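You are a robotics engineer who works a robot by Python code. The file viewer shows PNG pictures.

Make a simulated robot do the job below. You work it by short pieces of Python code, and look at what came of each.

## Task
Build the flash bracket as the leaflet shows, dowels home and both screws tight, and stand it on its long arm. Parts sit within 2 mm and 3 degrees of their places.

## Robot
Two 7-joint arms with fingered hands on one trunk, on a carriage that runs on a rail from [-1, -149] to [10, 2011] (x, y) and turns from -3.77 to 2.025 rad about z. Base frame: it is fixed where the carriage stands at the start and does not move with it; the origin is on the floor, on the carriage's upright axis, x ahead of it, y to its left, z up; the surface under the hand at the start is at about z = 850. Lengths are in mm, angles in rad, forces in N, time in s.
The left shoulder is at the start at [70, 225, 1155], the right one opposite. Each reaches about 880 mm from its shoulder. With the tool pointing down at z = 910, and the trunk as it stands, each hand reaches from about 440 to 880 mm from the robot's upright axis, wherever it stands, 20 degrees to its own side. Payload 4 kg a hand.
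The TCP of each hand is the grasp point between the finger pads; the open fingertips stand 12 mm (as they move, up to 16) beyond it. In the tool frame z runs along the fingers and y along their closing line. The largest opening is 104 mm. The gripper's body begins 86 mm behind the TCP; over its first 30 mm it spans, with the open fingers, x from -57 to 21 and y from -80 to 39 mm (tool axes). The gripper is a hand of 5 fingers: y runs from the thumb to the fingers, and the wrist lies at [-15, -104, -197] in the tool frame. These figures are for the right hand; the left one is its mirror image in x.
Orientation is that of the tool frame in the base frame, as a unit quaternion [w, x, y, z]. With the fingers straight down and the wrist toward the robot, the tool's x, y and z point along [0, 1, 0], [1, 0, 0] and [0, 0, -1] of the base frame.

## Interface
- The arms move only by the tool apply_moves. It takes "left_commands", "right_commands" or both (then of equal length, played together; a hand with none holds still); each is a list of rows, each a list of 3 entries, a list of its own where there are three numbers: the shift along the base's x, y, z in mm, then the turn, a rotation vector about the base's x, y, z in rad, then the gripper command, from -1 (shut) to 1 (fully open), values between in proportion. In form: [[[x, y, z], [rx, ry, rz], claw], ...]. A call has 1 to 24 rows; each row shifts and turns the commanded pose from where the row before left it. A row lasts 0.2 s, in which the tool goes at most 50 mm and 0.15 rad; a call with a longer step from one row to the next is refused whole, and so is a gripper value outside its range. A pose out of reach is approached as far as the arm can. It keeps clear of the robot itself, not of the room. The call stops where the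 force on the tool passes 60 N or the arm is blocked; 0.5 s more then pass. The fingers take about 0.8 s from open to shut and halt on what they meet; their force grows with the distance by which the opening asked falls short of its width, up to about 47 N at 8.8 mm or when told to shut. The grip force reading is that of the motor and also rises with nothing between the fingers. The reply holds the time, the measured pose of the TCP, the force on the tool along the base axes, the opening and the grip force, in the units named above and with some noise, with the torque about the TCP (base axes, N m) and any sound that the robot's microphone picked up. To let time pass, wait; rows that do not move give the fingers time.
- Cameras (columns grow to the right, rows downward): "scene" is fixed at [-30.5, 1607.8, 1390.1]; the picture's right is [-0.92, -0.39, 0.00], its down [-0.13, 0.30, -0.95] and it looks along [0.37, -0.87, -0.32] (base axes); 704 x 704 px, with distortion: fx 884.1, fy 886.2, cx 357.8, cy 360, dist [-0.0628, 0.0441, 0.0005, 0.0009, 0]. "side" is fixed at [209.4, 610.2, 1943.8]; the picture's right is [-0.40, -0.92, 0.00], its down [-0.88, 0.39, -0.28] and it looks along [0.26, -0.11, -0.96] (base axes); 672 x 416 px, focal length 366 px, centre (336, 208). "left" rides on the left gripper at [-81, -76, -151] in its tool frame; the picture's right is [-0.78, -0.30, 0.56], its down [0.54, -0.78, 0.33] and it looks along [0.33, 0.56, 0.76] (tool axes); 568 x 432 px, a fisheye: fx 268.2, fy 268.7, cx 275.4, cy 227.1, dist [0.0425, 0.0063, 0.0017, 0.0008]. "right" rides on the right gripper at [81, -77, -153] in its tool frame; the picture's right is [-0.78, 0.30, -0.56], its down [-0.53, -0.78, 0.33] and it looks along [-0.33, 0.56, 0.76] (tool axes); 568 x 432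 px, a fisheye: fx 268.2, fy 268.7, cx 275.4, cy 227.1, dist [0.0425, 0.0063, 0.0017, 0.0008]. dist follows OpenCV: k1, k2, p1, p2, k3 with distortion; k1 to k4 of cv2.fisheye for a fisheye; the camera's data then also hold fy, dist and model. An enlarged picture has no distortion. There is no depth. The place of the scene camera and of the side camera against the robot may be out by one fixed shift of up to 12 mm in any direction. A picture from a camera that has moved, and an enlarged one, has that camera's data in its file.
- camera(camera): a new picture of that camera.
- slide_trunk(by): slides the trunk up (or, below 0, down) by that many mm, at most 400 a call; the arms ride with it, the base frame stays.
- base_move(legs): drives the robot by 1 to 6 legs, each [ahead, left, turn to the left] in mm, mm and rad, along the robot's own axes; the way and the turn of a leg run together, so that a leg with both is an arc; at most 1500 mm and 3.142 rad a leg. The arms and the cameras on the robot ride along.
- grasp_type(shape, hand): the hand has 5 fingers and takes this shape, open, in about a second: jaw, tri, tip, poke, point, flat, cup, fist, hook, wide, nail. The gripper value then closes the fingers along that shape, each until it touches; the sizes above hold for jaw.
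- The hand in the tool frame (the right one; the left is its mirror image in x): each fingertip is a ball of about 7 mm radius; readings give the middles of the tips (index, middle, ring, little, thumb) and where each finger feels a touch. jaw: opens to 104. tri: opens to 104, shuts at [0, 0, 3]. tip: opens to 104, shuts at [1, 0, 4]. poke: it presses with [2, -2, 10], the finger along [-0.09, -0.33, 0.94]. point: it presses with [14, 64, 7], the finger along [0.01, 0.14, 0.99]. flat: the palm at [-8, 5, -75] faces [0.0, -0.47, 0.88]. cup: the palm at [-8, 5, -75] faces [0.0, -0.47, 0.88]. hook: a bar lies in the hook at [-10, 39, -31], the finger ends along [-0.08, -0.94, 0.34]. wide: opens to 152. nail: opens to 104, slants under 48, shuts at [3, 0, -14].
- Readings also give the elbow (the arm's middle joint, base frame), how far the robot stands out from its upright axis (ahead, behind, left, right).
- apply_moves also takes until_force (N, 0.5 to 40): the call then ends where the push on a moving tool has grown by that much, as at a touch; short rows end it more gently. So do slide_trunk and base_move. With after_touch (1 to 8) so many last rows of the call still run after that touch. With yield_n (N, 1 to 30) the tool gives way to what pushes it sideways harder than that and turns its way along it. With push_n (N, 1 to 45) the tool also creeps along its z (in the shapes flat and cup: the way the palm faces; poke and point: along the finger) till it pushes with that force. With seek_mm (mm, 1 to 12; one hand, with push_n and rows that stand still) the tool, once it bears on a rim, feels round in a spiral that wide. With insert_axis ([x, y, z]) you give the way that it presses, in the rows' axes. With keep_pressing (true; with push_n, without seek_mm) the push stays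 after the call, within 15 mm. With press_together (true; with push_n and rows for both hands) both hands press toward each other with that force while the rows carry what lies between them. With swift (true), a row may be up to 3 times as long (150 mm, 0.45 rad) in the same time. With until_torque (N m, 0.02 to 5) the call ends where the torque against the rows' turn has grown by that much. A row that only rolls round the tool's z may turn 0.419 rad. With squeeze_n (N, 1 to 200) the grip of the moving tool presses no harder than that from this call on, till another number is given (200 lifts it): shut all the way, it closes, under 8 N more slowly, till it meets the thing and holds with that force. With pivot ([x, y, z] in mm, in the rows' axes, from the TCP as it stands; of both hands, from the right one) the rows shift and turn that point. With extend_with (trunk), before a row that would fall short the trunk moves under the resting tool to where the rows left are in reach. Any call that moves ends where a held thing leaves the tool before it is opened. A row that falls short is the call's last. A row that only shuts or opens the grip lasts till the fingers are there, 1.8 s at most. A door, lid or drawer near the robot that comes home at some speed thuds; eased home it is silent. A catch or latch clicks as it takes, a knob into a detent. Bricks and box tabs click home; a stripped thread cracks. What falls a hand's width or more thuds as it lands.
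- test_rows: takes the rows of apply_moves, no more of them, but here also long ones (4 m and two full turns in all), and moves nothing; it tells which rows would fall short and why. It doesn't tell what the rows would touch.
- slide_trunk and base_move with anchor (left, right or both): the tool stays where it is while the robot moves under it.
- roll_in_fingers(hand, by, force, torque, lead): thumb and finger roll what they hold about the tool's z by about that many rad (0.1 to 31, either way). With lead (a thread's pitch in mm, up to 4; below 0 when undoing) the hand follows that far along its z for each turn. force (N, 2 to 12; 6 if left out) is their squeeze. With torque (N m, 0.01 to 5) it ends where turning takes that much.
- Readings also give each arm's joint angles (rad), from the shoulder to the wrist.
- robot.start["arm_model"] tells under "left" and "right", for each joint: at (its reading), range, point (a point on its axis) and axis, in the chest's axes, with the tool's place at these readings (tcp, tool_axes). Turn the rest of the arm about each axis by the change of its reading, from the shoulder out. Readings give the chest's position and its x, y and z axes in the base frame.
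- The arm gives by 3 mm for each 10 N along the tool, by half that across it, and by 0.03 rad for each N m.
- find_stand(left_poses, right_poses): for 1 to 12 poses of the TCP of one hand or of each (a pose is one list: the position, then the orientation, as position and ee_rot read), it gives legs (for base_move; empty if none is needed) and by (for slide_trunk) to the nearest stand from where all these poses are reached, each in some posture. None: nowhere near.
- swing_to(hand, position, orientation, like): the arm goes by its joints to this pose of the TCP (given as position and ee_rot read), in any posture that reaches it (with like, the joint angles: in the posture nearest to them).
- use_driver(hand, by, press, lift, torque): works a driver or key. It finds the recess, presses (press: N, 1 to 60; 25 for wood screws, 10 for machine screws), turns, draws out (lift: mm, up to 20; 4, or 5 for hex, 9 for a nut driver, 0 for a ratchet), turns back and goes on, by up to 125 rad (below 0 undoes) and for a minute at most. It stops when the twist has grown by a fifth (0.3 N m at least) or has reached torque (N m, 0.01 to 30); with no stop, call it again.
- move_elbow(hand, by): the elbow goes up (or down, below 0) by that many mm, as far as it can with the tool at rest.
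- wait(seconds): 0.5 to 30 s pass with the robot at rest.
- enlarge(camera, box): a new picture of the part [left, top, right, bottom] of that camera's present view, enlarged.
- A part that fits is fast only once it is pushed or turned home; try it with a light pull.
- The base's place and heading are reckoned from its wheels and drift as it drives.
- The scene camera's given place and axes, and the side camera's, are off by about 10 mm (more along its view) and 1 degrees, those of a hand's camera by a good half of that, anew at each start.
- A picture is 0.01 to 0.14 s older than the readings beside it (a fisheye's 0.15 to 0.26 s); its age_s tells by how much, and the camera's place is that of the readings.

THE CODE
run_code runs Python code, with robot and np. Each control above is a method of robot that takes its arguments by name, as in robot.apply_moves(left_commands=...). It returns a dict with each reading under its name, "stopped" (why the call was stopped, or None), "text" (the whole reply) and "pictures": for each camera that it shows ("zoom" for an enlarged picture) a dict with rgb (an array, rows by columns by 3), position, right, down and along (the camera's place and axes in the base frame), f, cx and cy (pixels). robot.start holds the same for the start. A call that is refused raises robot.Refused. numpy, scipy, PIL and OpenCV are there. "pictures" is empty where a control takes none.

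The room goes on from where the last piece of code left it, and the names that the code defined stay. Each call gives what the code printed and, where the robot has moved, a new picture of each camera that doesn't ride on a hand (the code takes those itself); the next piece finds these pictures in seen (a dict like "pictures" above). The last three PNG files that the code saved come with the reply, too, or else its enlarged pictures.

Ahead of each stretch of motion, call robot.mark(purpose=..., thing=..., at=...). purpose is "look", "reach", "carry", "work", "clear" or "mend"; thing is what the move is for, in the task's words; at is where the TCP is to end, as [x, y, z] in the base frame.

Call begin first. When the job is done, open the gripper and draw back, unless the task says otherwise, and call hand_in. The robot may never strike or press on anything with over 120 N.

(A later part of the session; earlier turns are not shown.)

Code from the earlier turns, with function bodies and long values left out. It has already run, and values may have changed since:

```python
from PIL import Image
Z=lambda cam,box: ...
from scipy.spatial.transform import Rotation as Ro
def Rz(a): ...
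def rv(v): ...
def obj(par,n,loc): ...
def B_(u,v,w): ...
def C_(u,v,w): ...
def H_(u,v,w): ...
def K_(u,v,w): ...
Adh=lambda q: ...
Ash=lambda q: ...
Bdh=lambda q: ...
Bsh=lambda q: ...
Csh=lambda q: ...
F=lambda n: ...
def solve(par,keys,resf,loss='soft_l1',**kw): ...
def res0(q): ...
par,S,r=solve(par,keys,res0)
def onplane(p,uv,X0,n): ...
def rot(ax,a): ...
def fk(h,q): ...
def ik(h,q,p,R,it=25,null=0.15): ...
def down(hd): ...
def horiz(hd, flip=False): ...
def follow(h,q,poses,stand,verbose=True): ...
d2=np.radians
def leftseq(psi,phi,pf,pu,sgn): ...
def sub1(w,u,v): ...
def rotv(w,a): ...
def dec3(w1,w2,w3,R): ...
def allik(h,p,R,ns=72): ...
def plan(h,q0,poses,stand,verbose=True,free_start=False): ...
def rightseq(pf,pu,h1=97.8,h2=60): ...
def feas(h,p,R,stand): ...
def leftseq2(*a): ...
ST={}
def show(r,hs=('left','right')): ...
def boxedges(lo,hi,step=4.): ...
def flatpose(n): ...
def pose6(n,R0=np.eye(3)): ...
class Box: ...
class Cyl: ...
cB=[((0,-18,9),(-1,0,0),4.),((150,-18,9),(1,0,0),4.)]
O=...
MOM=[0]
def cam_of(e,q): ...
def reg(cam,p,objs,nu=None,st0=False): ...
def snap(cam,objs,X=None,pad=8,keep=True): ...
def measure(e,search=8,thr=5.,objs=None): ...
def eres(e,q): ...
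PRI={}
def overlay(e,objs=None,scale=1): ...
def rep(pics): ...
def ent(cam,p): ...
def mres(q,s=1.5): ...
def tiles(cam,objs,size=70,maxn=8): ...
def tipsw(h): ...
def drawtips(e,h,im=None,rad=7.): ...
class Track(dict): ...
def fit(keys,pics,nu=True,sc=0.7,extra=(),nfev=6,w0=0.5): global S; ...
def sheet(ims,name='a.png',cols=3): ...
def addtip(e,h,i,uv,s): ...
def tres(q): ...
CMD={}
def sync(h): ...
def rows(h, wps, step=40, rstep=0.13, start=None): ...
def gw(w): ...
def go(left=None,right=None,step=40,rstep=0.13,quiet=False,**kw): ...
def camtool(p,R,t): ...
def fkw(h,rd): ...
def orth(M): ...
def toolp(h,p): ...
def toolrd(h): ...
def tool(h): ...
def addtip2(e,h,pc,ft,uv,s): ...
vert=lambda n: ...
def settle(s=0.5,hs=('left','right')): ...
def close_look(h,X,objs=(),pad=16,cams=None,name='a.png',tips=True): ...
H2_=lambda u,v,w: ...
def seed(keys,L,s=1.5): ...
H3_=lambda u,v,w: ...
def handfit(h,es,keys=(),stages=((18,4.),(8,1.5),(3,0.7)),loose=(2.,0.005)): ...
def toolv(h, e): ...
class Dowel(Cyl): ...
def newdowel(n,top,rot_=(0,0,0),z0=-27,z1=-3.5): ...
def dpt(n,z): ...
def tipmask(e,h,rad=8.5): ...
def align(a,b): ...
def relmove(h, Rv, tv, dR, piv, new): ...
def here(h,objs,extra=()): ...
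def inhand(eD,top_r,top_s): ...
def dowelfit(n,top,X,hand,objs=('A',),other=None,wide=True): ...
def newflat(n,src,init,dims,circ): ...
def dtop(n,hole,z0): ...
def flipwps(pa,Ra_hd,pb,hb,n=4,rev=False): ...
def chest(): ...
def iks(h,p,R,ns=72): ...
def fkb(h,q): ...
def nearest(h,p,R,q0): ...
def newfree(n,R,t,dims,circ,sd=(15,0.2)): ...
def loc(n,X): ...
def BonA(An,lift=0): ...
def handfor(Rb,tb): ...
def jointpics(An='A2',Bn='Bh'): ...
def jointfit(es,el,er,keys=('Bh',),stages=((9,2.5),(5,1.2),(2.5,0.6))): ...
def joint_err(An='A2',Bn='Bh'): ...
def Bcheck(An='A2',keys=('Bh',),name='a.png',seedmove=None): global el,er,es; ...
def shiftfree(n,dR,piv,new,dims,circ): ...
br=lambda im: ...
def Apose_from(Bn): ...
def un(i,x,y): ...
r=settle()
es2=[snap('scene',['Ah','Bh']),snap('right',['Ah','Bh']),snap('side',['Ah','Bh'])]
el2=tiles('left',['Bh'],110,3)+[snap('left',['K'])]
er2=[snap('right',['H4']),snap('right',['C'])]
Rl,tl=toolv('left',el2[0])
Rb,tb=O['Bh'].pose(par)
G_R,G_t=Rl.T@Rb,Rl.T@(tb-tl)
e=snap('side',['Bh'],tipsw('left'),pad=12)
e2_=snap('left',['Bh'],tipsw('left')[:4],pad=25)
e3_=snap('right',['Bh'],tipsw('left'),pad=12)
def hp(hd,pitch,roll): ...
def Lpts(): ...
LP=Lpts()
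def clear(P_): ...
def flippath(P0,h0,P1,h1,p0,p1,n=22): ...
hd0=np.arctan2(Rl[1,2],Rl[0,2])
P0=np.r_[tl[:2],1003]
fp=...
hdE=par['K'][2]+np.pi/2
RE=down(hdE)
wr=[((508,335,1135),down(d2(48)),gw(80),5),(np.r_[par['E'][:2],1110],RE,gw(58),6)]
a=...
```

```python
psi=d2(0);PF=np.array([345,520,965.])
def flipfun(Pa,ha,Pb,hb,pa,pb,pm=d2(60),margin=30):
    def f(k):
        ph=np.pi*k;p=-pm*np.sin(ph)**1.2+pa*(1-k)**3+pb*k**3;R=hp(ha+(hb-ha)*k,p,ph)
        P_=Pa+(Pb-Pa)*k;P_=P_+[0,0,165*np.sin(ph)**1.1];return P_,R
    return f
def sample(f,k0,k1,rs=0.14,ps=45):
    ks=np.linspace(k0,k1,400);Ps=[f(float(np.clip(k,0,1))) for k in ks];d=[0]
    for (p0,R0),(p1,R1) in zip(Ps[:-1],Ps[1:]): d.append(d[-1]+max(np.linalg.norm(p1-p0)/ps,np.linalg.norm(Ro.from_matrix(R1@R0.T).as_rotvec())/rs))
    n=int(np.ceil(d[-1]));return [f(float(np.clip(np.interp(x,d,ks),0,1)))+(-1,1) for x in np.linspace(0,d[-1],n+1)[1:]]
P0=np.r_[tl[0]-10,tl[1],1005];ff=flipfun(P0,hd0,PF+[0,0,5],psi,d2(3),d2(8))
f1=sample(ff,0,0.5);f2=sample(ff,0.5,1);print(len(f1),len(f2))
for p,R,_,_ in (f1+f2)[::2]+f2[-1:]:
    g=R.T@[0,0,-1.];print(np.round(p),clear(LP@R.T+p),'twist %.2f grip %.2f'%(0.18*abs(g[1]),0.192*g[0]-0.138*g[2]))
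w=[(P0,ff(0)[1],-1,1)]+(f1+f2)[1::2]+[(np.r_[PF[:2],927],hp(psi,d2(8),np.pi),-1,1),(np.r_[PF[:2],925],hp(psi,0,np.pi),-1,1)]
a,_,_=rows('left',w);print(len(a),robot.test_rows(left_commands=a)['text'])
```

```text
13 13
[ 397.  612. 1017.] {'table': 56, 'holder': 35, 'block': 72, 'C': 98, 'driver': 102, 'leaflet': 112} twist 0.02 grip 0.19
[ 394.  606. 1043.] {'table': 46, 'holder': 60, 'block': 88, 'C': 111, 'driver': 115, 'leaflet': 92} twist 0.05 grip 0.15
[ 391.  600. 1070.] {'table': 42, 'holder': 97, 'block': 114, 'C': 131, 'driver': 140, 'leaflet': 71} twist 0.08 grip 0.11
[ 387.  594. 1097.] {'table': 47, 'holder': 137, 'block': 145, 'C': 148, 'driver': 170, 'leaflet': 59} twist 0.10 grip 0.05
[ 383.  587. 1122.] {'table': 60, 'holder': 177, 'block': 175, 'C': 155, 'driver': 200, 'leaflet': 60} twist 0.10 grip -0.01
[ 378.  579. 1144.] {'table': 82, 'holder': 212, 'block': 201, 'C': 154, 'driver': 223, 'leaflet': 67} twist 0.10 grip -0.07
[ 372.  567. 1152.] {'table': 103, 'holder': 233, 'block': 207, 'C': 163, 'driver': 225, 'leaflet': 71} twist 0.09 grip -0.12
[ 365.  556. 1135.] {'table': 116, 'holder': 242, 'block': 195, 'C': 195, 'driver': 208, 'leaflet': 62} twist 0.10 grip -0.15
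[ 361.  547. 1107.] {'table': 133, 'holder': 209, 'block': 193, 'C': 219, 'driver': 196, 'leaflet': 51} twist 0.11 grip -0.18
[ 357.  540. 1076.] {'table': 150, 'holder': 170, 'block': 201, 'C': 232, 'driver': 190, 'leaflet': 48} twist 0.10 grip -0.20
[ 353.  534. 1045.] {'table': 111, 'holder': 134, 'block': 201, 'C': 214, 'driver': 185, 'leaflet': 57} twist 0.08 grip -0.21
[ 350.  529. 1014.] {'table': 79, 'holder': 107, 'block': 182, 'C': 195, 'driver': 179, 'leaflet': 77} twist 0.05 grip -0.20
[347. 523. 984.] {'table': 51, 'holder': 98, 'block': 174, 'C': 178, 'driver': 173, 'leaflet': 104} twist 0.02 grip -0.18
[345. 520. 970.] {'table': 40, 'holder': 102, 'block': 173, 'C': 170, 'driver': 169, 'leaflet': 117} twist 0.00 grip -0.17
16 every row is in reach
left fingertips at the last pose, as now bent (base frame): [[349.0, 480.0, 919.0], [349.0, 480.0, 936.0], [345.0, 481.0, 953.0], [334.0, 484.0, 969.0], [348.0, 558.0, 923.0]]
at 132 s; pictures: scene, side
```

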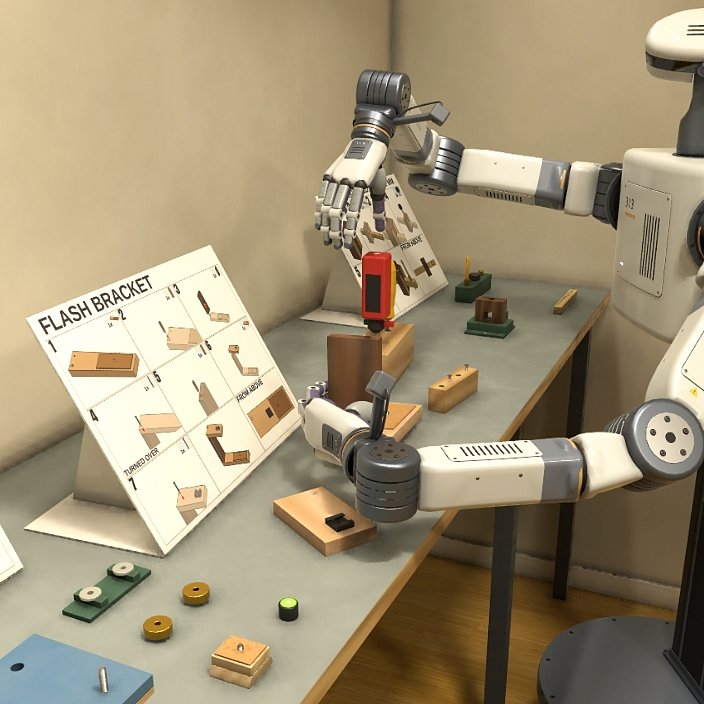

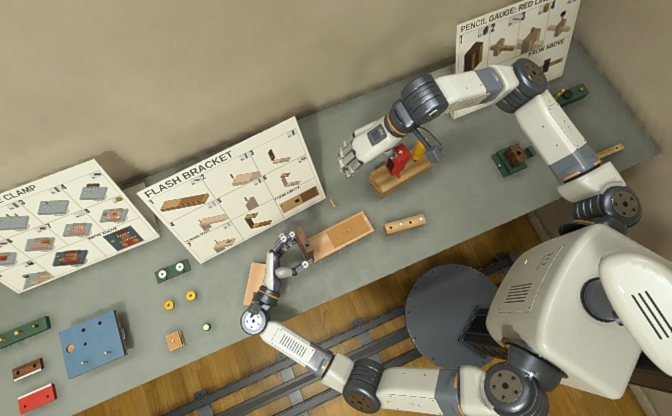

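```python
robot.mark(purpose='carry',thing='long arm with the upright, turned over',at=[345,520,927])
wr=[((508,335,1135),down(d2(48)),gw(80),5),(np.r_[par['E'][:2],1110],RE,gw(58),6)]
wl=[(P0,ff(0)[1],-1,7)]+f1+[(None,None,-1,3)]
a,_,_=rows('left',wl);b,_,_=rows('right',wr);b+=[[[0,0,0],[0,0,0],b[-1][2]]]*(len(a)-len(b));t=robot.test_rows(left_commands=a,right_commands=b)['text'];print(t)
assert t.startswith('every')
r=go(left=wl,right=wr);print(r['left_fingertips'])
Rl,tl=tool('left');newfree('Bh',Rl@G_R,tl+Rl@G_t,(150,70,18),cB)
es=[snap('scene',['Ah','Bh']),snap('right',['Ah','Bh']),snap('side',['Ah','Bh'])];sheet([overlay(e) for e in es])
```

```text
every row is in reach
left fingertips at the last pose, as now bent (base frame): [[396.0, 539.0, 1170.0], [407.0, 552.0, 1170.0], [416.0, 566.0, 1172.0], [420.0, 584.0, 1181.0], [348.0, 587.0, 1130.0]]
right fingertips at the last pose, as now bent (base frame): [[574.0, 306.0, 1108.0], [577.0, 289.0, 1107.0], [579.0, 273.0, 1111.0], [579.0, 257.0, 1131.0], [458.0, 284.0, 1110.0]]
t 138.0 stopped: None
left [ 372.2  567.6 1150.7] y [ 0.637 -0.567  0.522] z [ 0.385 -0.353 -0.853] F [0.4, 0.2, -2.9] T [-0.06, 0.13, 0.0] w 49.6 g 46.7 q [1.045, 0.728, -0.33, 1.627, 1.866, -1.431, -0.552] elb [18.9, 659.2, 1036.5]
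right [ 515.6  293.  1111.1] y [0.99  0.141 0.002] z [ 0.001  0.004 -1.   ] F [-0.7, -0.3, -0.9] T [0.01, 0.01, 0.01] w 58.6 g 0.1 q [1.923, 0.614, -1.496, 1.93, -1.852, 1.815, -1.496] elb [504.1, -41.2, 1254.0]
left_mean force: [-0.28, 0.03, -2.86] | left_touch: [[-7.0, 37.4, 4.3], [11.8, 35.7, 4.1], [26.2, 35.8, 0.0], -, [-0.8, -33.0, 2.6]] | right_mean force: [-0.11, -0.3, 0.07] | left joints allow a turn about the tool's z of: [2.269, -4.014] | right joints allow a turn about the tool's z of: [5.061, -1.222]
left off cmd [ 1.667 -0.673 -0.704] [-0.008  0.003  0.004]
right off cmd [-1.304 -0.548  3.316] [0.    0.001 0.007]
[[-6.6, 39.2, 3.5], [11.9, 39.8, 4.2], [27.4, 39.8, 0.0], [42.5, 33.6, -12.1], [-1.2, -37.1, 2.3]]
sheet scale 0.8522727272727273
at 138 s; pictures: scene, side, a.png
```

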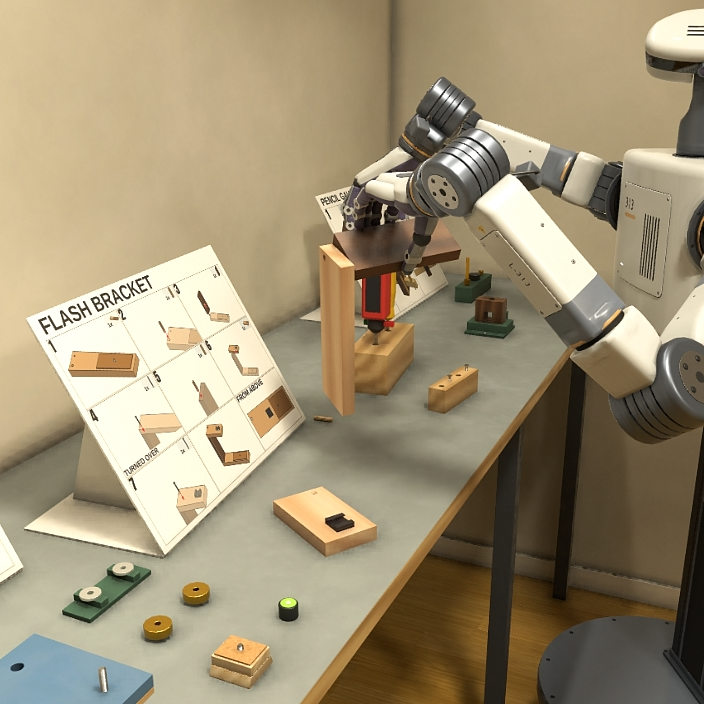

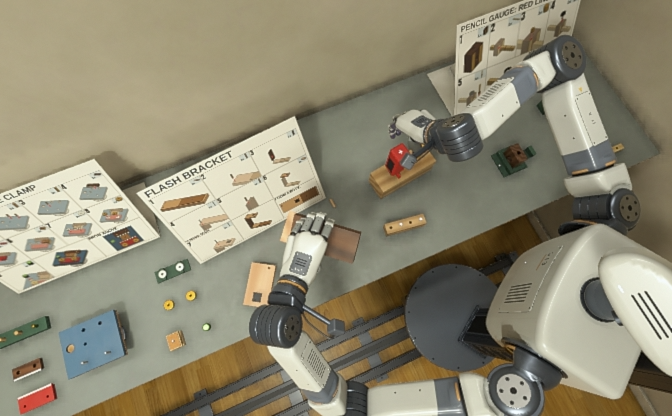

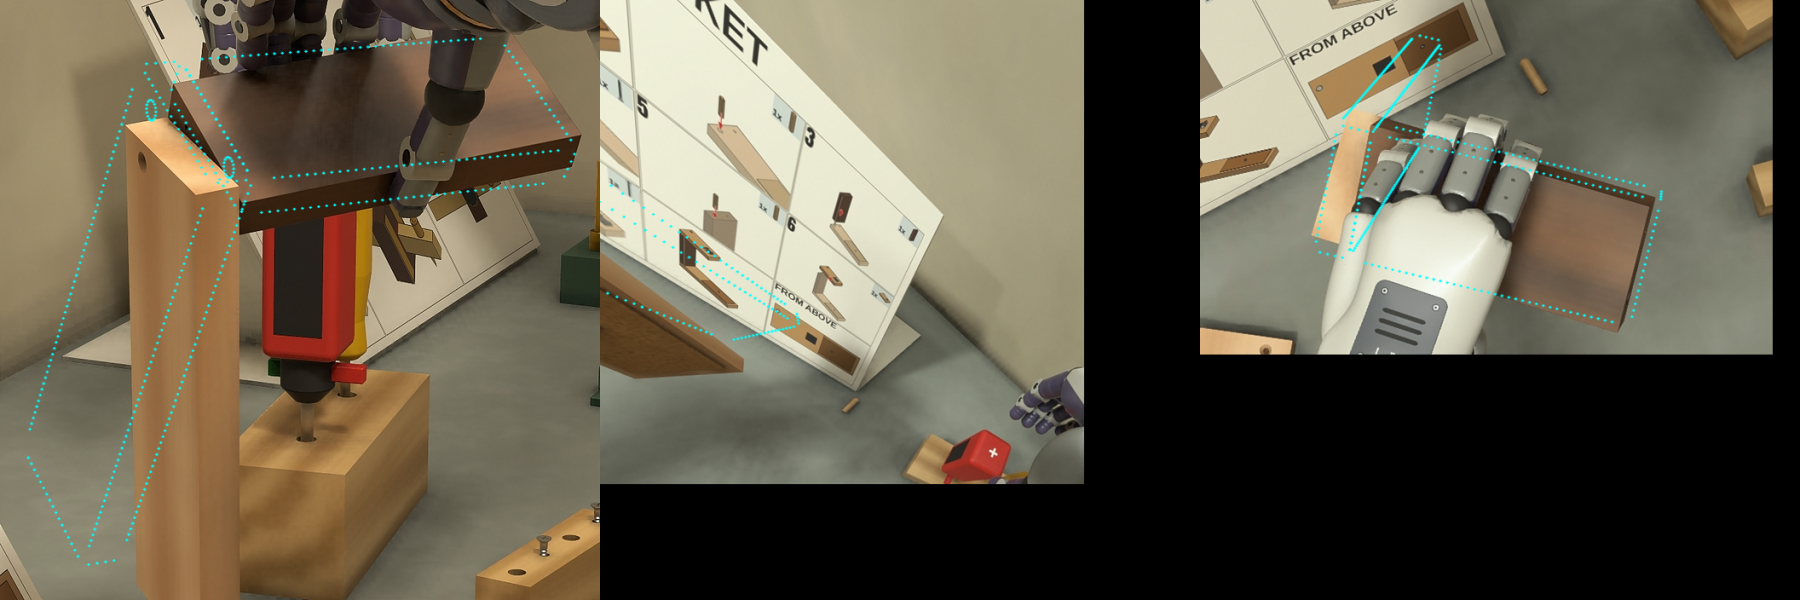

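```python
ss=0.85227
PRI['yawA']=(np.zeros(1),np.array([1.]));PRI['Bh']=(par['Bh'].copy(),np.r_[[15]*3,[0.3]*3])
L=[(es[0],loc('Bh',(150,-35,18)),un(0,581,135)),(es[0],loc('Bh',(150,-35,0)),un(0,575,168)),(es[0],loc('Bh',(0,35,18)),un(0,176,84)),(es[0],loc('Bh',(0,-35,18)),un(0,241,202)),
(es[0],loc('Ah',(0,35,0)),un(0,126,126)),(es[0],loc('Ah',(0,-35,0)),un(0,198,194)),(es[0],loc('Ah',(0,-35,18)),un(0,238,187)),(es[0],loc('Ah',(0,35,18)),un(0,164,119)),
(es[2],loc('Bh',(150,-35,18)),un(2,1619,332)),(es[2],loc('Bh',(150,35,18)),un(2,1650,205)),(es[1],loc('Ah',(220,35,0)),un(1,743,361)),(es[1],loc('Ah',(220,-35,18)),un(1,636,378))]
seed(['Bh','yawA'],L);print(par['yawA'])
el=tiles('left',['Bh','Ah'],110,4)+[snap('left',['H4'])];er=[snap('right',['K']),snap('right',['H4'])];es[0]=snap('scene',['Ah','Bh'])
jointfit(es,el,er,('Bh','yawA'))
def ingrip(e):
    global Rl,tl,G_R,G_t
    Rl,tl=toolv('left',e);Rb,tb=O['Bh'].pose(par);G_R,G_t=Rl.T@Rb,Rl.T@(tb-tl);print('G',G_R,G_t,'yawA deg',np.degrees(par['yawA']),np.degrees(S['yawA']))
    Ra,ta=O['Ah'].pose(par);g=Ra.T@[0,0,-1.];print('g in A',g,'twist',1.8*(0.101*g[1]-0.018*g[0]))
ingrip(el[0]);sheet([overlay(e) for e in es[:2]+el[:1]])
```

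```text
seed res 5.2589016974176275
[-0.343]
[('scene', 364, 0.21), ('right', 79, 0.47), ('side', 104, 0.75), ('left', 46, 0.72), ('left', 43, 0.72), ('left', 124, 0.46), ('left', 100, 0.38), ('left', 129, 0.51), ('right', 80, 0.48), ('right', 105, 0.65)]
G [[-0.996  0.048  0.07 ]
 [ 0.048  0.999 -0.006]
 [-0.07  -0.003 -0.998]] [71.806 -1.478 16.897] yawA deg [-19.562] [0.14]
g in A [ 0.974 -0.206 -0.095] twist -0.06899233591445238
sheet scale 0.8522727272727273
at 138 s; pictures: a.png
```

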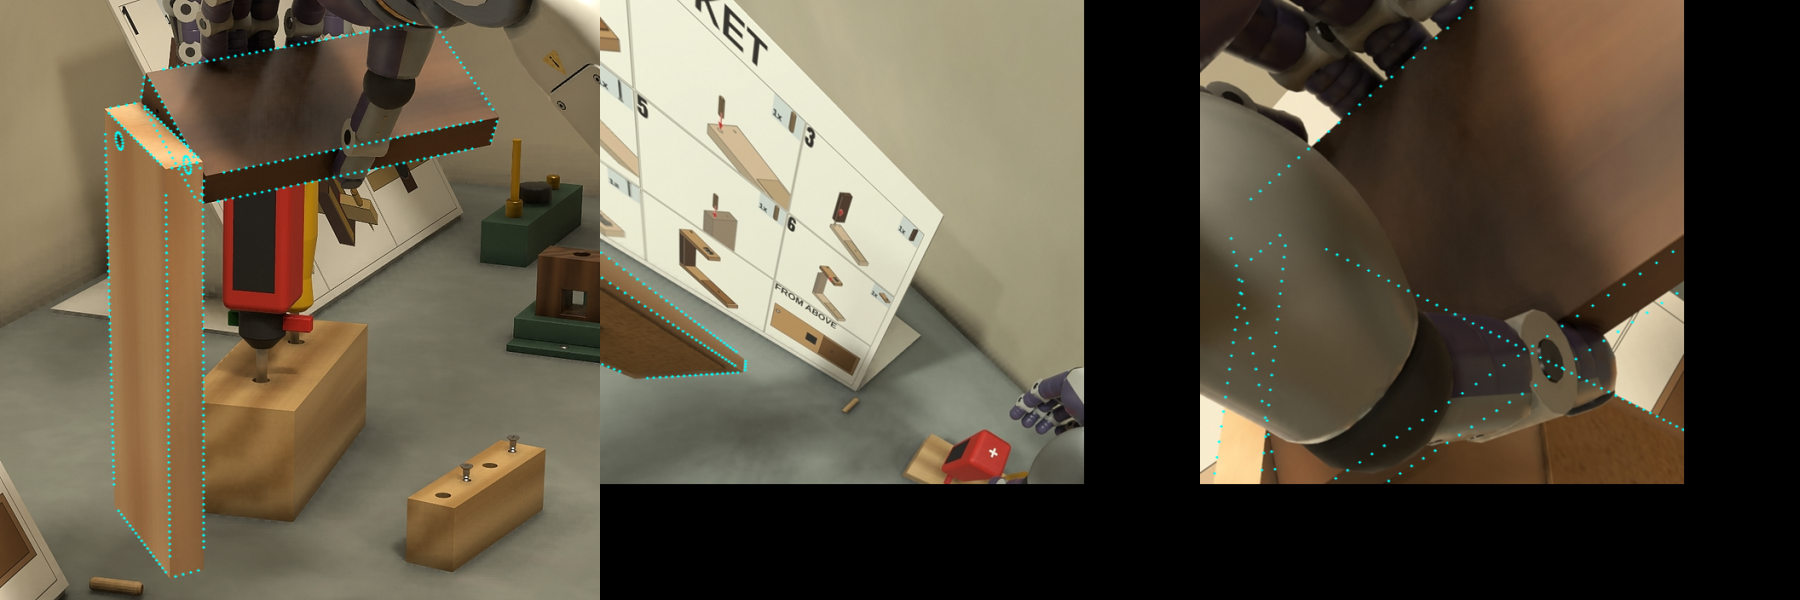

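```python
LP=Lpts()
def Rg(g,hd):
    g=np.array(g,float);g/=np.linalg.norm(g);R=align(g,np.array([0,0,-1.]));z=R[:,2];return Rz(hd-np.arctan2(z[1],z[0]))@R
Rc0,pc0=CMD['left'];g0=Rc0.T@[0,0,-1.];h0_=np.arctan2(Rc0[1,2],Rc0[0,2]);b0=np.arctan2(-g0[0],g0[2]);ga0=np.arcsin(-g0[1]);print(g0,np.degrees([h0_,b0,ga0]))
from scipy.interpolate import PchipInterpolator as PC
gam=PC([0,0.25,0.55,0.8,1],[ga0,d2(26),d2(21),d2(11),d2(-2.5)]);zf=PC([0,0.2,0.5,0.8,1],[pc0[2],1130,1065,990,945])
def f3(k):
    b=b0+(d2(98)-b0)*k;ga=float(gam(k));R=Rg([-np.sin(b)*np.cos(ga),-np.sin(ga),np.cos(b)*np.cos(ga)],h0_+(psi-h0_)*k)
    return np.r_[pc0[:2]+(PF[:2]-pc0[:2])*min(1,k*1.15),float(zf(k))],R
f2=sample(f3,0,1,0.13);print(len(f2))
for p,R,_,_ in f2:
    g=R.T@[0,0,-1.];print(np.round(p),clear(LP@R.T+p),'twist %.3f grip %.2f'%(0.185*(0.986*g[1]+0.165*g[2]),0.192*g[0]-0.138*g[2]))
wl=f2+[(np.r_[PF[:2],934],None,-1,1),(np.r_[PF[:2],929],None,-1,2),(None,None,-1,3)]
a,_,_=rows('left',wl);print(len(a),robot.test_rows(left_commands=a)['text']);print(f2[-1][1]@G_R)
```

```text
[ 0.    -0.521  0.854] [-42.176  -0.     31.375]
16
[ 370.  565. 1148.] {'table': 75, 'holder': 207, 'block': 214, 'C': 112, 'driver': 239, 'leaflet': 91} twist -0.065 grip -0.13
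[ 369.  562. 1143.] {'table': 76, 'holder': 210, 'block': 212, 'C': 115, 'driver': 237, 'leaflet': 83} twist -0.062 grip -0.15
[ 367.  559. 1136.] {'table': 78, 'holder': 212, 'block': 207, 'C': 123, 'driver': 232, 'leaflet': 75} twist -0.059 grip -0.16
[ 365.  556. 1128.] {'table': 80, 'holder': 212, 'block': 200, 'C': 133, 'driver': 225, 'leaflet': 67} twist -0.057 grip -0.18
[ 364.  553. 1117.] {'table': 82, 'holder': 214, 'block': 192, 'C': 147, 'driver': 218, 'leaflet': 57} twist -0.054 grip -0.19
[ 361.  549. 1102.] {'table': 84, 'holder': 217, 'block': 185, 'C': 163, 'driver': 212, 'leaflet': 46} twist -0.052 grip -0.20
[ 359.  544. 1084.] {'table': 86, 'holder': 196, 'block': 180, 'C': 176, 'driver': 207, 'leaflet': 37} twist -0.051 grip -0.21
[ 357.  540. 1066.] {'table': 91, 'holder': 175, 'block': 181, 'C': 185, 'driver': 204, 'leaflet': 30} twist -0.050 grip -0.22
[ 354.  536. 1048.] {'table': 98, 'holder': 155, 'block': 183, 'C': 191, 'driver': 203, 'leaflet': 27} twist -0.048 grip -0.22
[ 352.  532. 1030.] {'table': 101, 'holder': 136, 'block': 187, 'C': 193, 'driver': 202, 'leaflet': 27} twist -0.044 grip -0.22
[ 350.  529. 1012.] {'table': 81, 'holder': 120, 'block': 193, 'C': 194, 'driver': 202, 'leaflet': 30} twist -0.038 grip -0.22
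[348. 525. 996.] {'table': 63, 'holder': 108, 'block': 196, 'C': 190, 'driver': 202, 'leaflet': 35} twist -0.032 grip -0.21
[346. 522. 982.] {'table': 48, 'holder': 101, 'block': 190, 'C': 186, 'driver': 203, 'leaflet': 43} twist -0.025 grip -0.21
[345. 520. 969.] {'table': 36, 'holder': 99, 'block': 186, 'C': 180, 'driver': 204, 'leaflet': 53} twist -0.016 grip -0.20
[345. 520. 956.] {'table': 26, 'holder': 102, 'block': 184, 'C': 173, 'driver': 206, 'leaflet': 64} twist -0.006 grip -0.18
[345. 520. 945.] {'table': 16, 'holder': 107, 'block': 183, 'C': 167, 'driver': 207, 'leaflet': 76} twist 0.004 grip -0.17
22 every row is in reach
left fingertips at the last pose, as now bent (base frame): [[351.0, 480.0, 921.0], [348.0, 480.0, 939.0], [342.0, 479.0, 954.0], [328.0, 485.0, 968.0], [349.0, 557.0, 929.0]]
[[ 0.069 -0.003 -0.998]
 [-0.004 -1.     0.003]
 [-0.998  0.004 -0.069]]
at 138 s; pictures: scene, side
```

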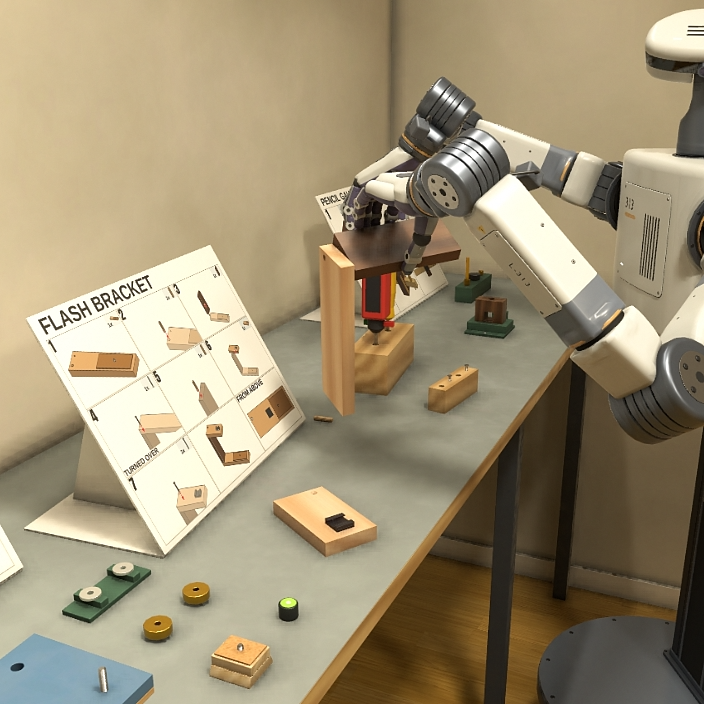

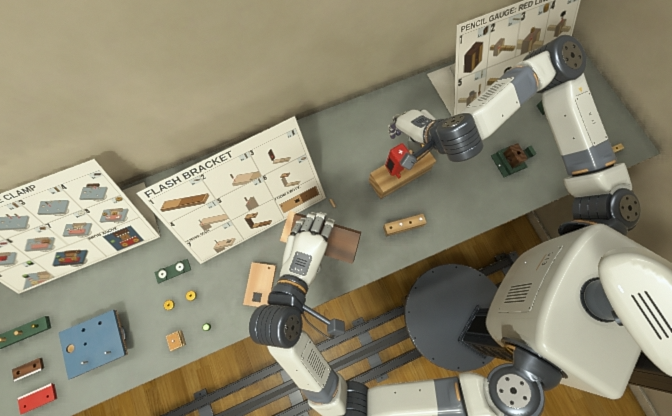

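```python
PF=np.array([330,520,965.])
def f3(k):
    b=b0+(d2(98)-b0)*k;ga=float(gam(k));R=Rg([-np.sin(b)*np.cos(ga),-np.sin(ga),np.cos(b)*np.cos(ga)],h0_+(psi-h0_)*k)
    return np.r_[pc0[:2]+(PF[:2]-pc0[:2])*np.sin(min(1,k*1.2)*np.pi/2),float(zf(k))],R
f2=sample(f3,0,1,0.13);print(min(clear(LP@R.T+p)['leaflet'] for p,R,_,_ in f2))
wl=f2+[(np.r_[PF[:2],934],None,-1,1),(np.r_[PF[:2],929],None,-1,2),(None,None,-1,3)]
a,_,_=rows('left',wl);t=robot.test_rows(left_commands=a)['text'];print(t);assert t.startswith('every')
r=go(left=wl);print(r['left_fingertips'])
Rl,tl=tool('left');newfree('Bh',Rl@G_R,tl+Rl@G_t,(150,70,18),cB,(15,0.3))
es=[snap('scene',['Ah','Bh']),snap('right',['Ah','Bh']),snap('side',['Ah','Bh'])];sheet([overlay(e) for e in es])
```

```text
45
every row is in reach
left fingertips at the last pose, as now bent (base frame): [[336.0, 480.0, 921.0], [333.0, 480.0, 939.0], [327.0, 479.0, 954.0], [313.0, 486.0, 968.0], [334.0, 557.0, 929.0]]
t 141.2 stopped: stopped in row 11 (left hand): the force on the tool passed its limit at 65 N (the readings are from after the stop); the commanded pose is now the measured one
left [ 323.8  529.3 1078.1] y [-0.073 -0.932  0.355] z [ 0.812 -0.262 -0.522] F [-2.7, 1.3, 4.2] T [0.28, 0.51, -0.05] w 39.8 g 47.7 q [0.557, 0.674, -0.01, 1.913, 1.997, -1.44, -1.614] elb [-40.9, 609.7, 935.9]
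left_touch: [[-14.2, 50.5, 0.2], [5.7, 19.6, 6.6], -, -, [13.5, -13.8, -1.1]] | left joints allow a turn about the tool's z of: [2.094, -2.094] | stops so far: 1, the hardest at 65 N | stopped in row 11 (left hand): the force on the tool passed its limit at 65 N (the readings are from after the stop); the commanded pose is now the measured one
left off cmd [ -6.125   8.717 151.229] [-0.361  0.741 -0.197]
[[-15.5, 53.9, 1.1], [11.2, 23.2, 1.1], [27.3, 33.5, -0.4], [41.9, 33.3, -12.2], [15.1, -18.3, -1.1]]
sheet scale 0.8522727272727273
at 141 s; hardest force stop 65 N; pictures: scene, side, a.png
```

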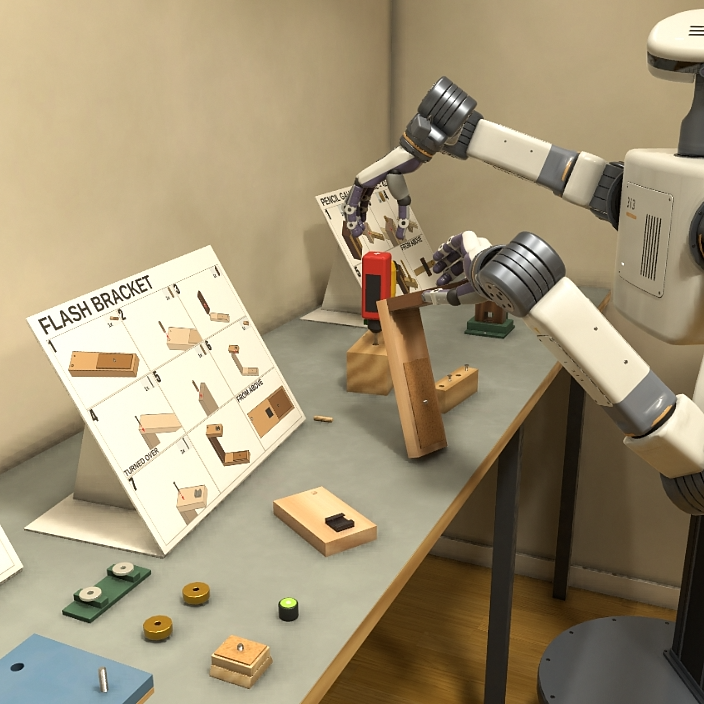

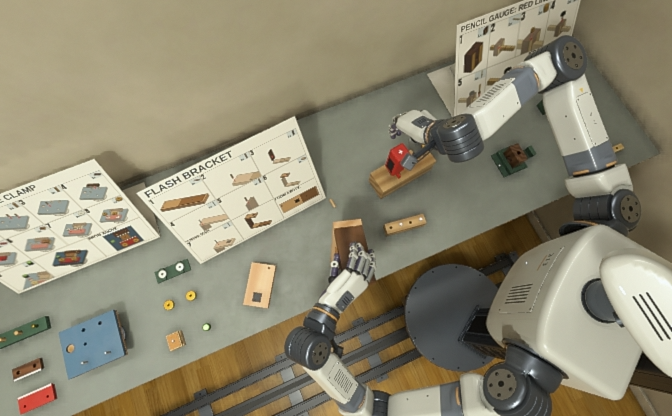

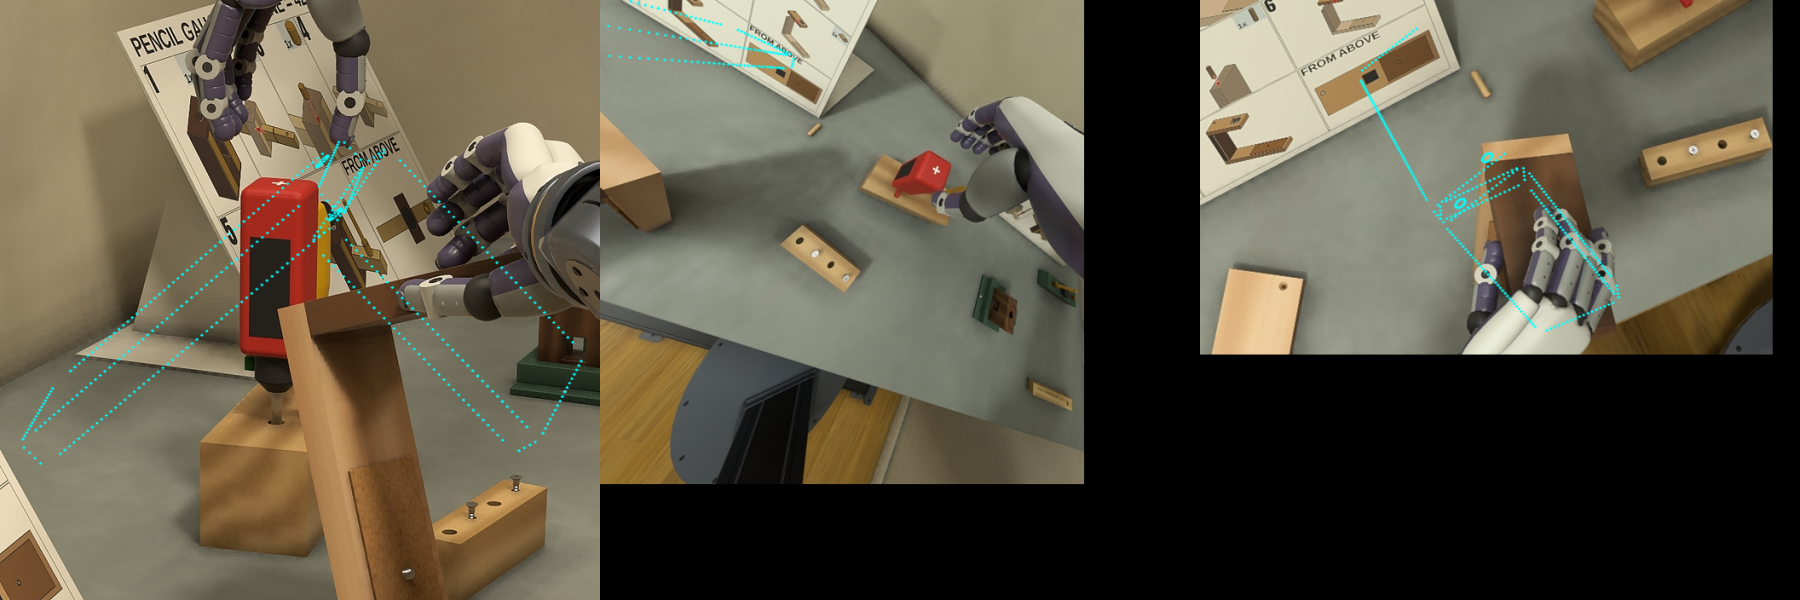

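```python
zs=reg('scene',Z('scene',[355,220,595,480]),[]);zd=reg('side',Z('side',[300,205,410,315]),[])
Lraw=robot.camera(camera='left')['pictures']['left'];Rraw=robot.camera(camera='right')['pictures']['right']
sheet([zs['p']['rgb'],zd['p']['rgb']],'a.png');Image.fromarray(np.hstack([Lraw['rgb'],Rraw['rgb']])).resize((1704,648),Image.LANCZOS).save('b.png')
zs2=reg('scene',Z('scene',[395,220,505,330]),[]);sheet([br(zs2['p']['rgb'])],'c.png')
print(r['text'])
```

```text
t: 141.2
left_position: [323.8, 529.3, 1078.1]
left_ee_rot: [0.177, 0.871, 0.051, 0.456]
left_force: [-2.7, 1.3, 4.2]
left_ft_torque: [0.28, 0.51, -0.05]
left_width: 39.8
left_gripper_force: 47.7
left_shape: jaw
left_fingertips: [[-15.5, 53.9, 1.1], [11.2, 23.2, 1.1], [27.3, 33.5, -0.4], [41.9, 33.3, -12.2], [15.1, -18.3, -1.1]]
left_touch: [[-14.2, 50.5, 0.2], [5.7, 19.6, 6.6], -, -, [13.5, -13.8, -1.1]]
left_joint angles: [0.557, 0.674, -0.01, 1.913, 1.997, -1.44, -1.614]
left_elbow: [-40.9, 609.7, 935.9]
right_position: [514.8, 292.0, 1113.1]
right_ee_rot: [-0.001, 0.655, 0.755, 0.002]
right_force: [0.2, -0.4, 0.3]
right_ft_torque: [-0.01, -0.01, 0.0]
right_width: 58.6
right_gripper_force: 0.0
right_shape: jaw
right_fingertips: [[5.5, 36.0, 4.2], [-11.3, 35.2, 4.2], [-26.4, 37.8, 0.1], [-42.9, 37.5, -12.6], [0.0, -37.1, 3.1]]
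right_joint angles: [1.923, 0.613, -1.496, 1.929, -1.852, 1.815, -1.497]
right_elbow: [508.1, -44.1, 1254.7]
left joints allow a turn about the tool's z of: [2.094, -2.094]
trunk travel left (down, up): [-648.0, 292.0]
robot x, y, heading: [0.1, 116.1, 0.563]
stands out: [1242.0, 369.0, 1848.0, 479.0]
chest position: [-1.6, 118.2, 1150.9]
chest axes: [[0.8456, 0.5338, 0.002], [-0.5338, 0.8456, -0.0006], [-0.002, -0.0005, 1.0]]
stops so far: 1, the hardest at 65 N
stopped in row 11 (left hand): the force on the tool passed its limit at 65 N (the readings are from after the stop); the commanded pose is now the measured one
at 141 s; pictures: a.png, b.png, c.png
```

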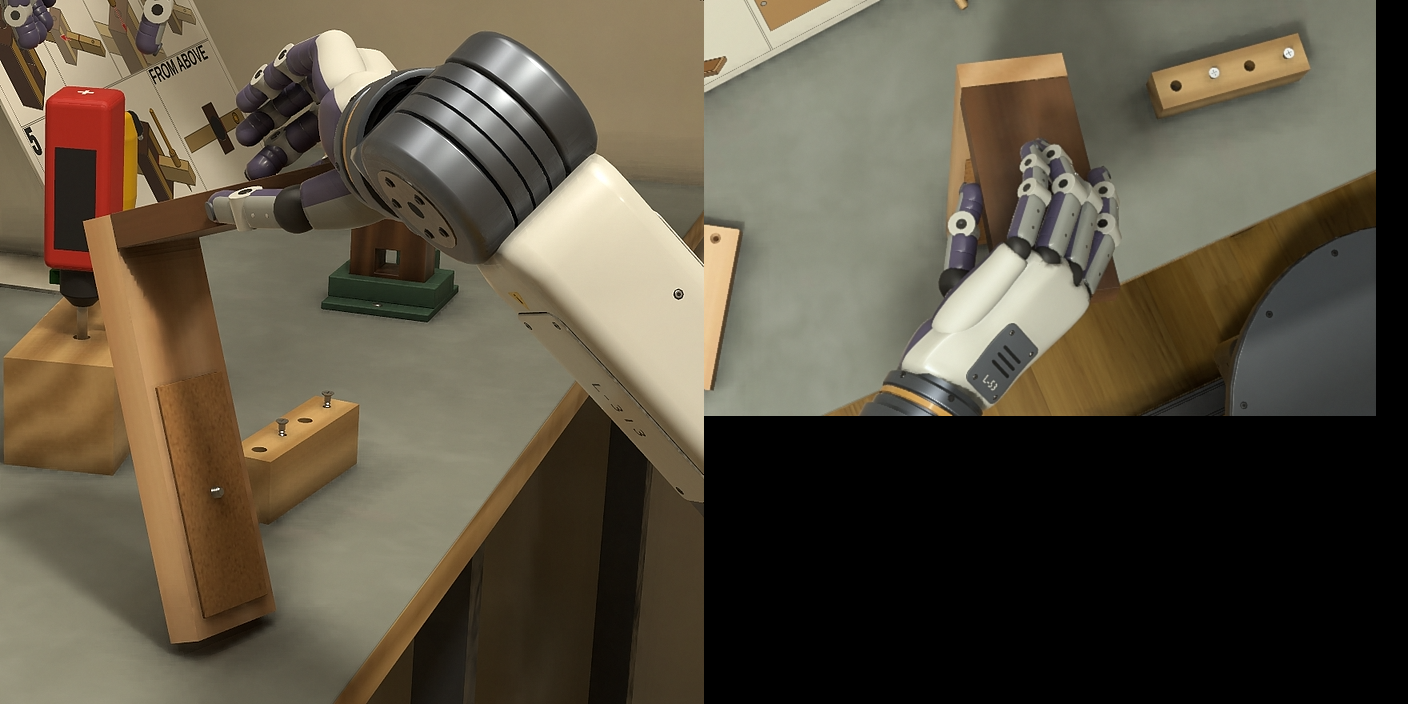

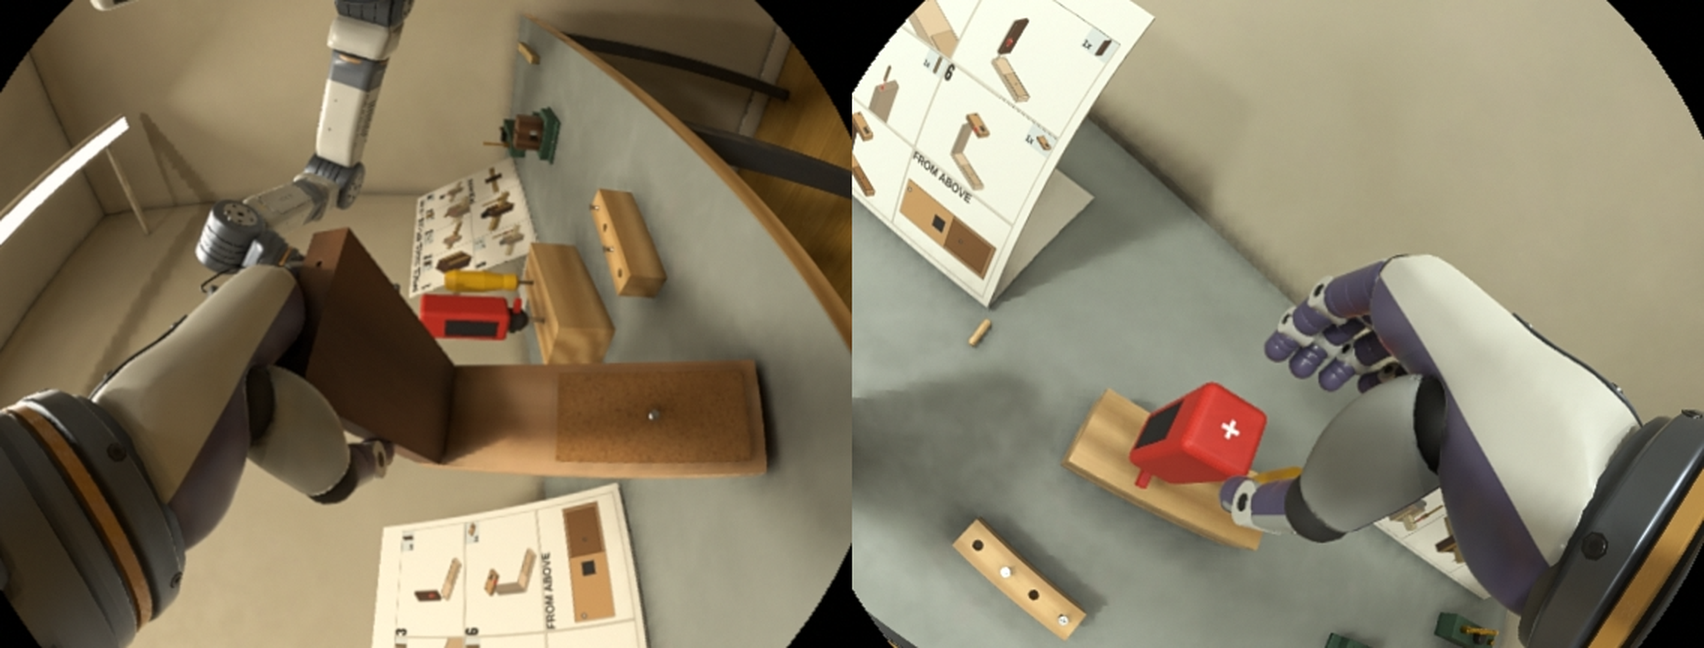

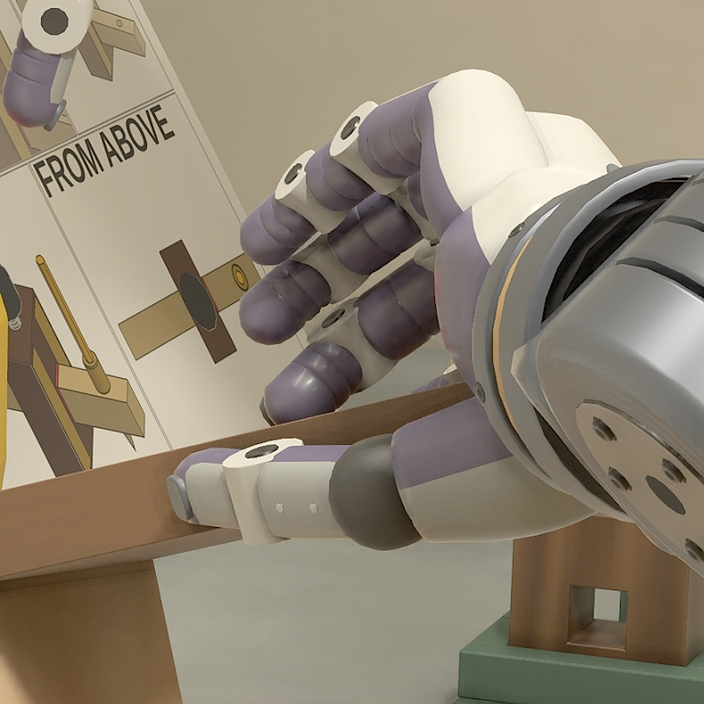

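```python
Rb0=np.array([[-0.93,0,0.3],[-0.15,-1,0],[0.3,0,0.95]]);Rb0=orth(np.c_[Rb0[:,0],np.cross(Rb0[:,2],Rb0[:,0]),Rb0[:,2]])
newfree('Bh',Rb0,np.array([385,520,1045.]),(150,70,18),cB,(60,0.6));par['yawA']=np.zeros(1)
lr=reg('left',Lraw,['Ah','Bh'],'nl%d'%MOM[0])
L=[(zs,loc('Ah',(0,-35,0)),(83,220)),(zs,loc('Bh',(0,-35,0)),(119,249)),(zs,loc('Ah',(220,-35,0)),(171,641)),(zs,loc('Ah',(220,-35,18)),(196,640)),(zs,loc('Ah',(220,35,18)),(275,611)),
(zd,loc('Ah',(0,-35,0)),(253,65)),(zd,loc('Ah',(0,35,0)),(358,53)),(zd,loc('Ah',(0,35,18)),(362,76)),(zd,loc('Bh',(0,-35,18)),(257,88)),(lr,loc('Bh',(150,35,0)),(349/1.5,228/1.5)),(lr,loc('Bh',(150,35,18)),(313/1.5,233/1.5))]
seed(['Bh','yawA'],L);print(par['yawA'])
zs['objs']=zd['objs']=['Ah','Bh'];es=[zs,zd];el=tiles('left',['Bh','Ah'],120,5)+[snap('left',['H4','K'])]
jointfit(es,el,[],('Bh','yawA'));ingrip(el[0])
Rb,tb=O['Bh'].pose(par);Ra,ta=O['Ah'].pose(par);print('Rb',Rb,tb);print('Ra',Ra,ta)
for n,X in (('Ah',(220,35,0)),('Ah',(220,-35,0)),('Ah',(220,35,18)),('Ah',(220,-35,18)),('Bh',(150,35,0)),('Bh',(150,-35,0))): print(n,X,loc(n,X)(par))
for T in ST['left_touch']:
    if T is not None and not isinstance(T,str): X=Rl@np.array(T)+tl;print('touch',X,'in B',Rb.T@(X-tb))
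print('tips in B',(np.array(ST['left_fingertips'])@Rl.T+tl-tb)@Rb)
print('CG',(1.8*loc('Ah',(110,0,9))(par)+1.2*loc('Bh',(75,0,9))(par))/3)
sheet([overlay(e) for e in es+el[:1]])
```

```text
seed res 2.5074910352084316
[-0.037]
[('scene', 221, 0.86), ('side', 270, 1.14), ('left', 56, 0.36), ('left', 104, 1.09), ('left', 38, 1.11), ('left', 32, 0.2), ('left', 278, 0.29)]
G [[-0.207 -0.488  0.848]
 [ 0.004  0.866  0.5  ]
 [-0.978  0.107 -0.177]] [ 5.681 13.185 76.606] yawA deg [0.76] [0.096]
g in A [ 0.928  0.115 -0.353] twist -0.009216912568472922
Rb [[-0.915 -0.254  0.314]
 [ 0.196 -0.959 -0.206]
 [ 0.353 -0.127  0.927]] [ 389.408  498.582 1047.515]
Ra [[-0.317 -0.25  -0.915]
 [ 0.193 -0.961  0.196]
 [-0.928 -0.115  0.353]] [ 411.627  491.413 1058.077]
Ah (220, 35, 0) [[333.115 500.306 849.794]]
Ah (220, -35, 0) [[350.629 567.601 857.828]]
Ah (220, 35, 18) [[316.649 503.832 856.152]]
Ah (220, -35, 18) [[334.162 571.128 864.186]]
Bh (150, 35, 0) [[ 243.284  494.414 1096.047]]
Bh (150, -35, 0) [[ 261.09   561.524 1104.942]]
touch [ 313.322  478.444 1085.342] in B [79.019 33.855 15.341]
touch [ 332.132  510.642 1086.451] in B [68.511 -1.94  15.635]
touch [ 332.646  545.746 1084.68 ] in B [ 74.293 -35.5     6.92 ]
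tips in B [[ 78.421  37.531  15.779]
 [ 72.768  -2.095  23.072]
 [ 70.945  -1.195  42.135]
 [ 79.466  -9.758  56.505]
 [ 73.943 -40.179   6.027]]
CG [[ 350.558  513.236 1008.413]]
sheet scale 0.8522727272727273
at 141 s; pictures: a.png
```

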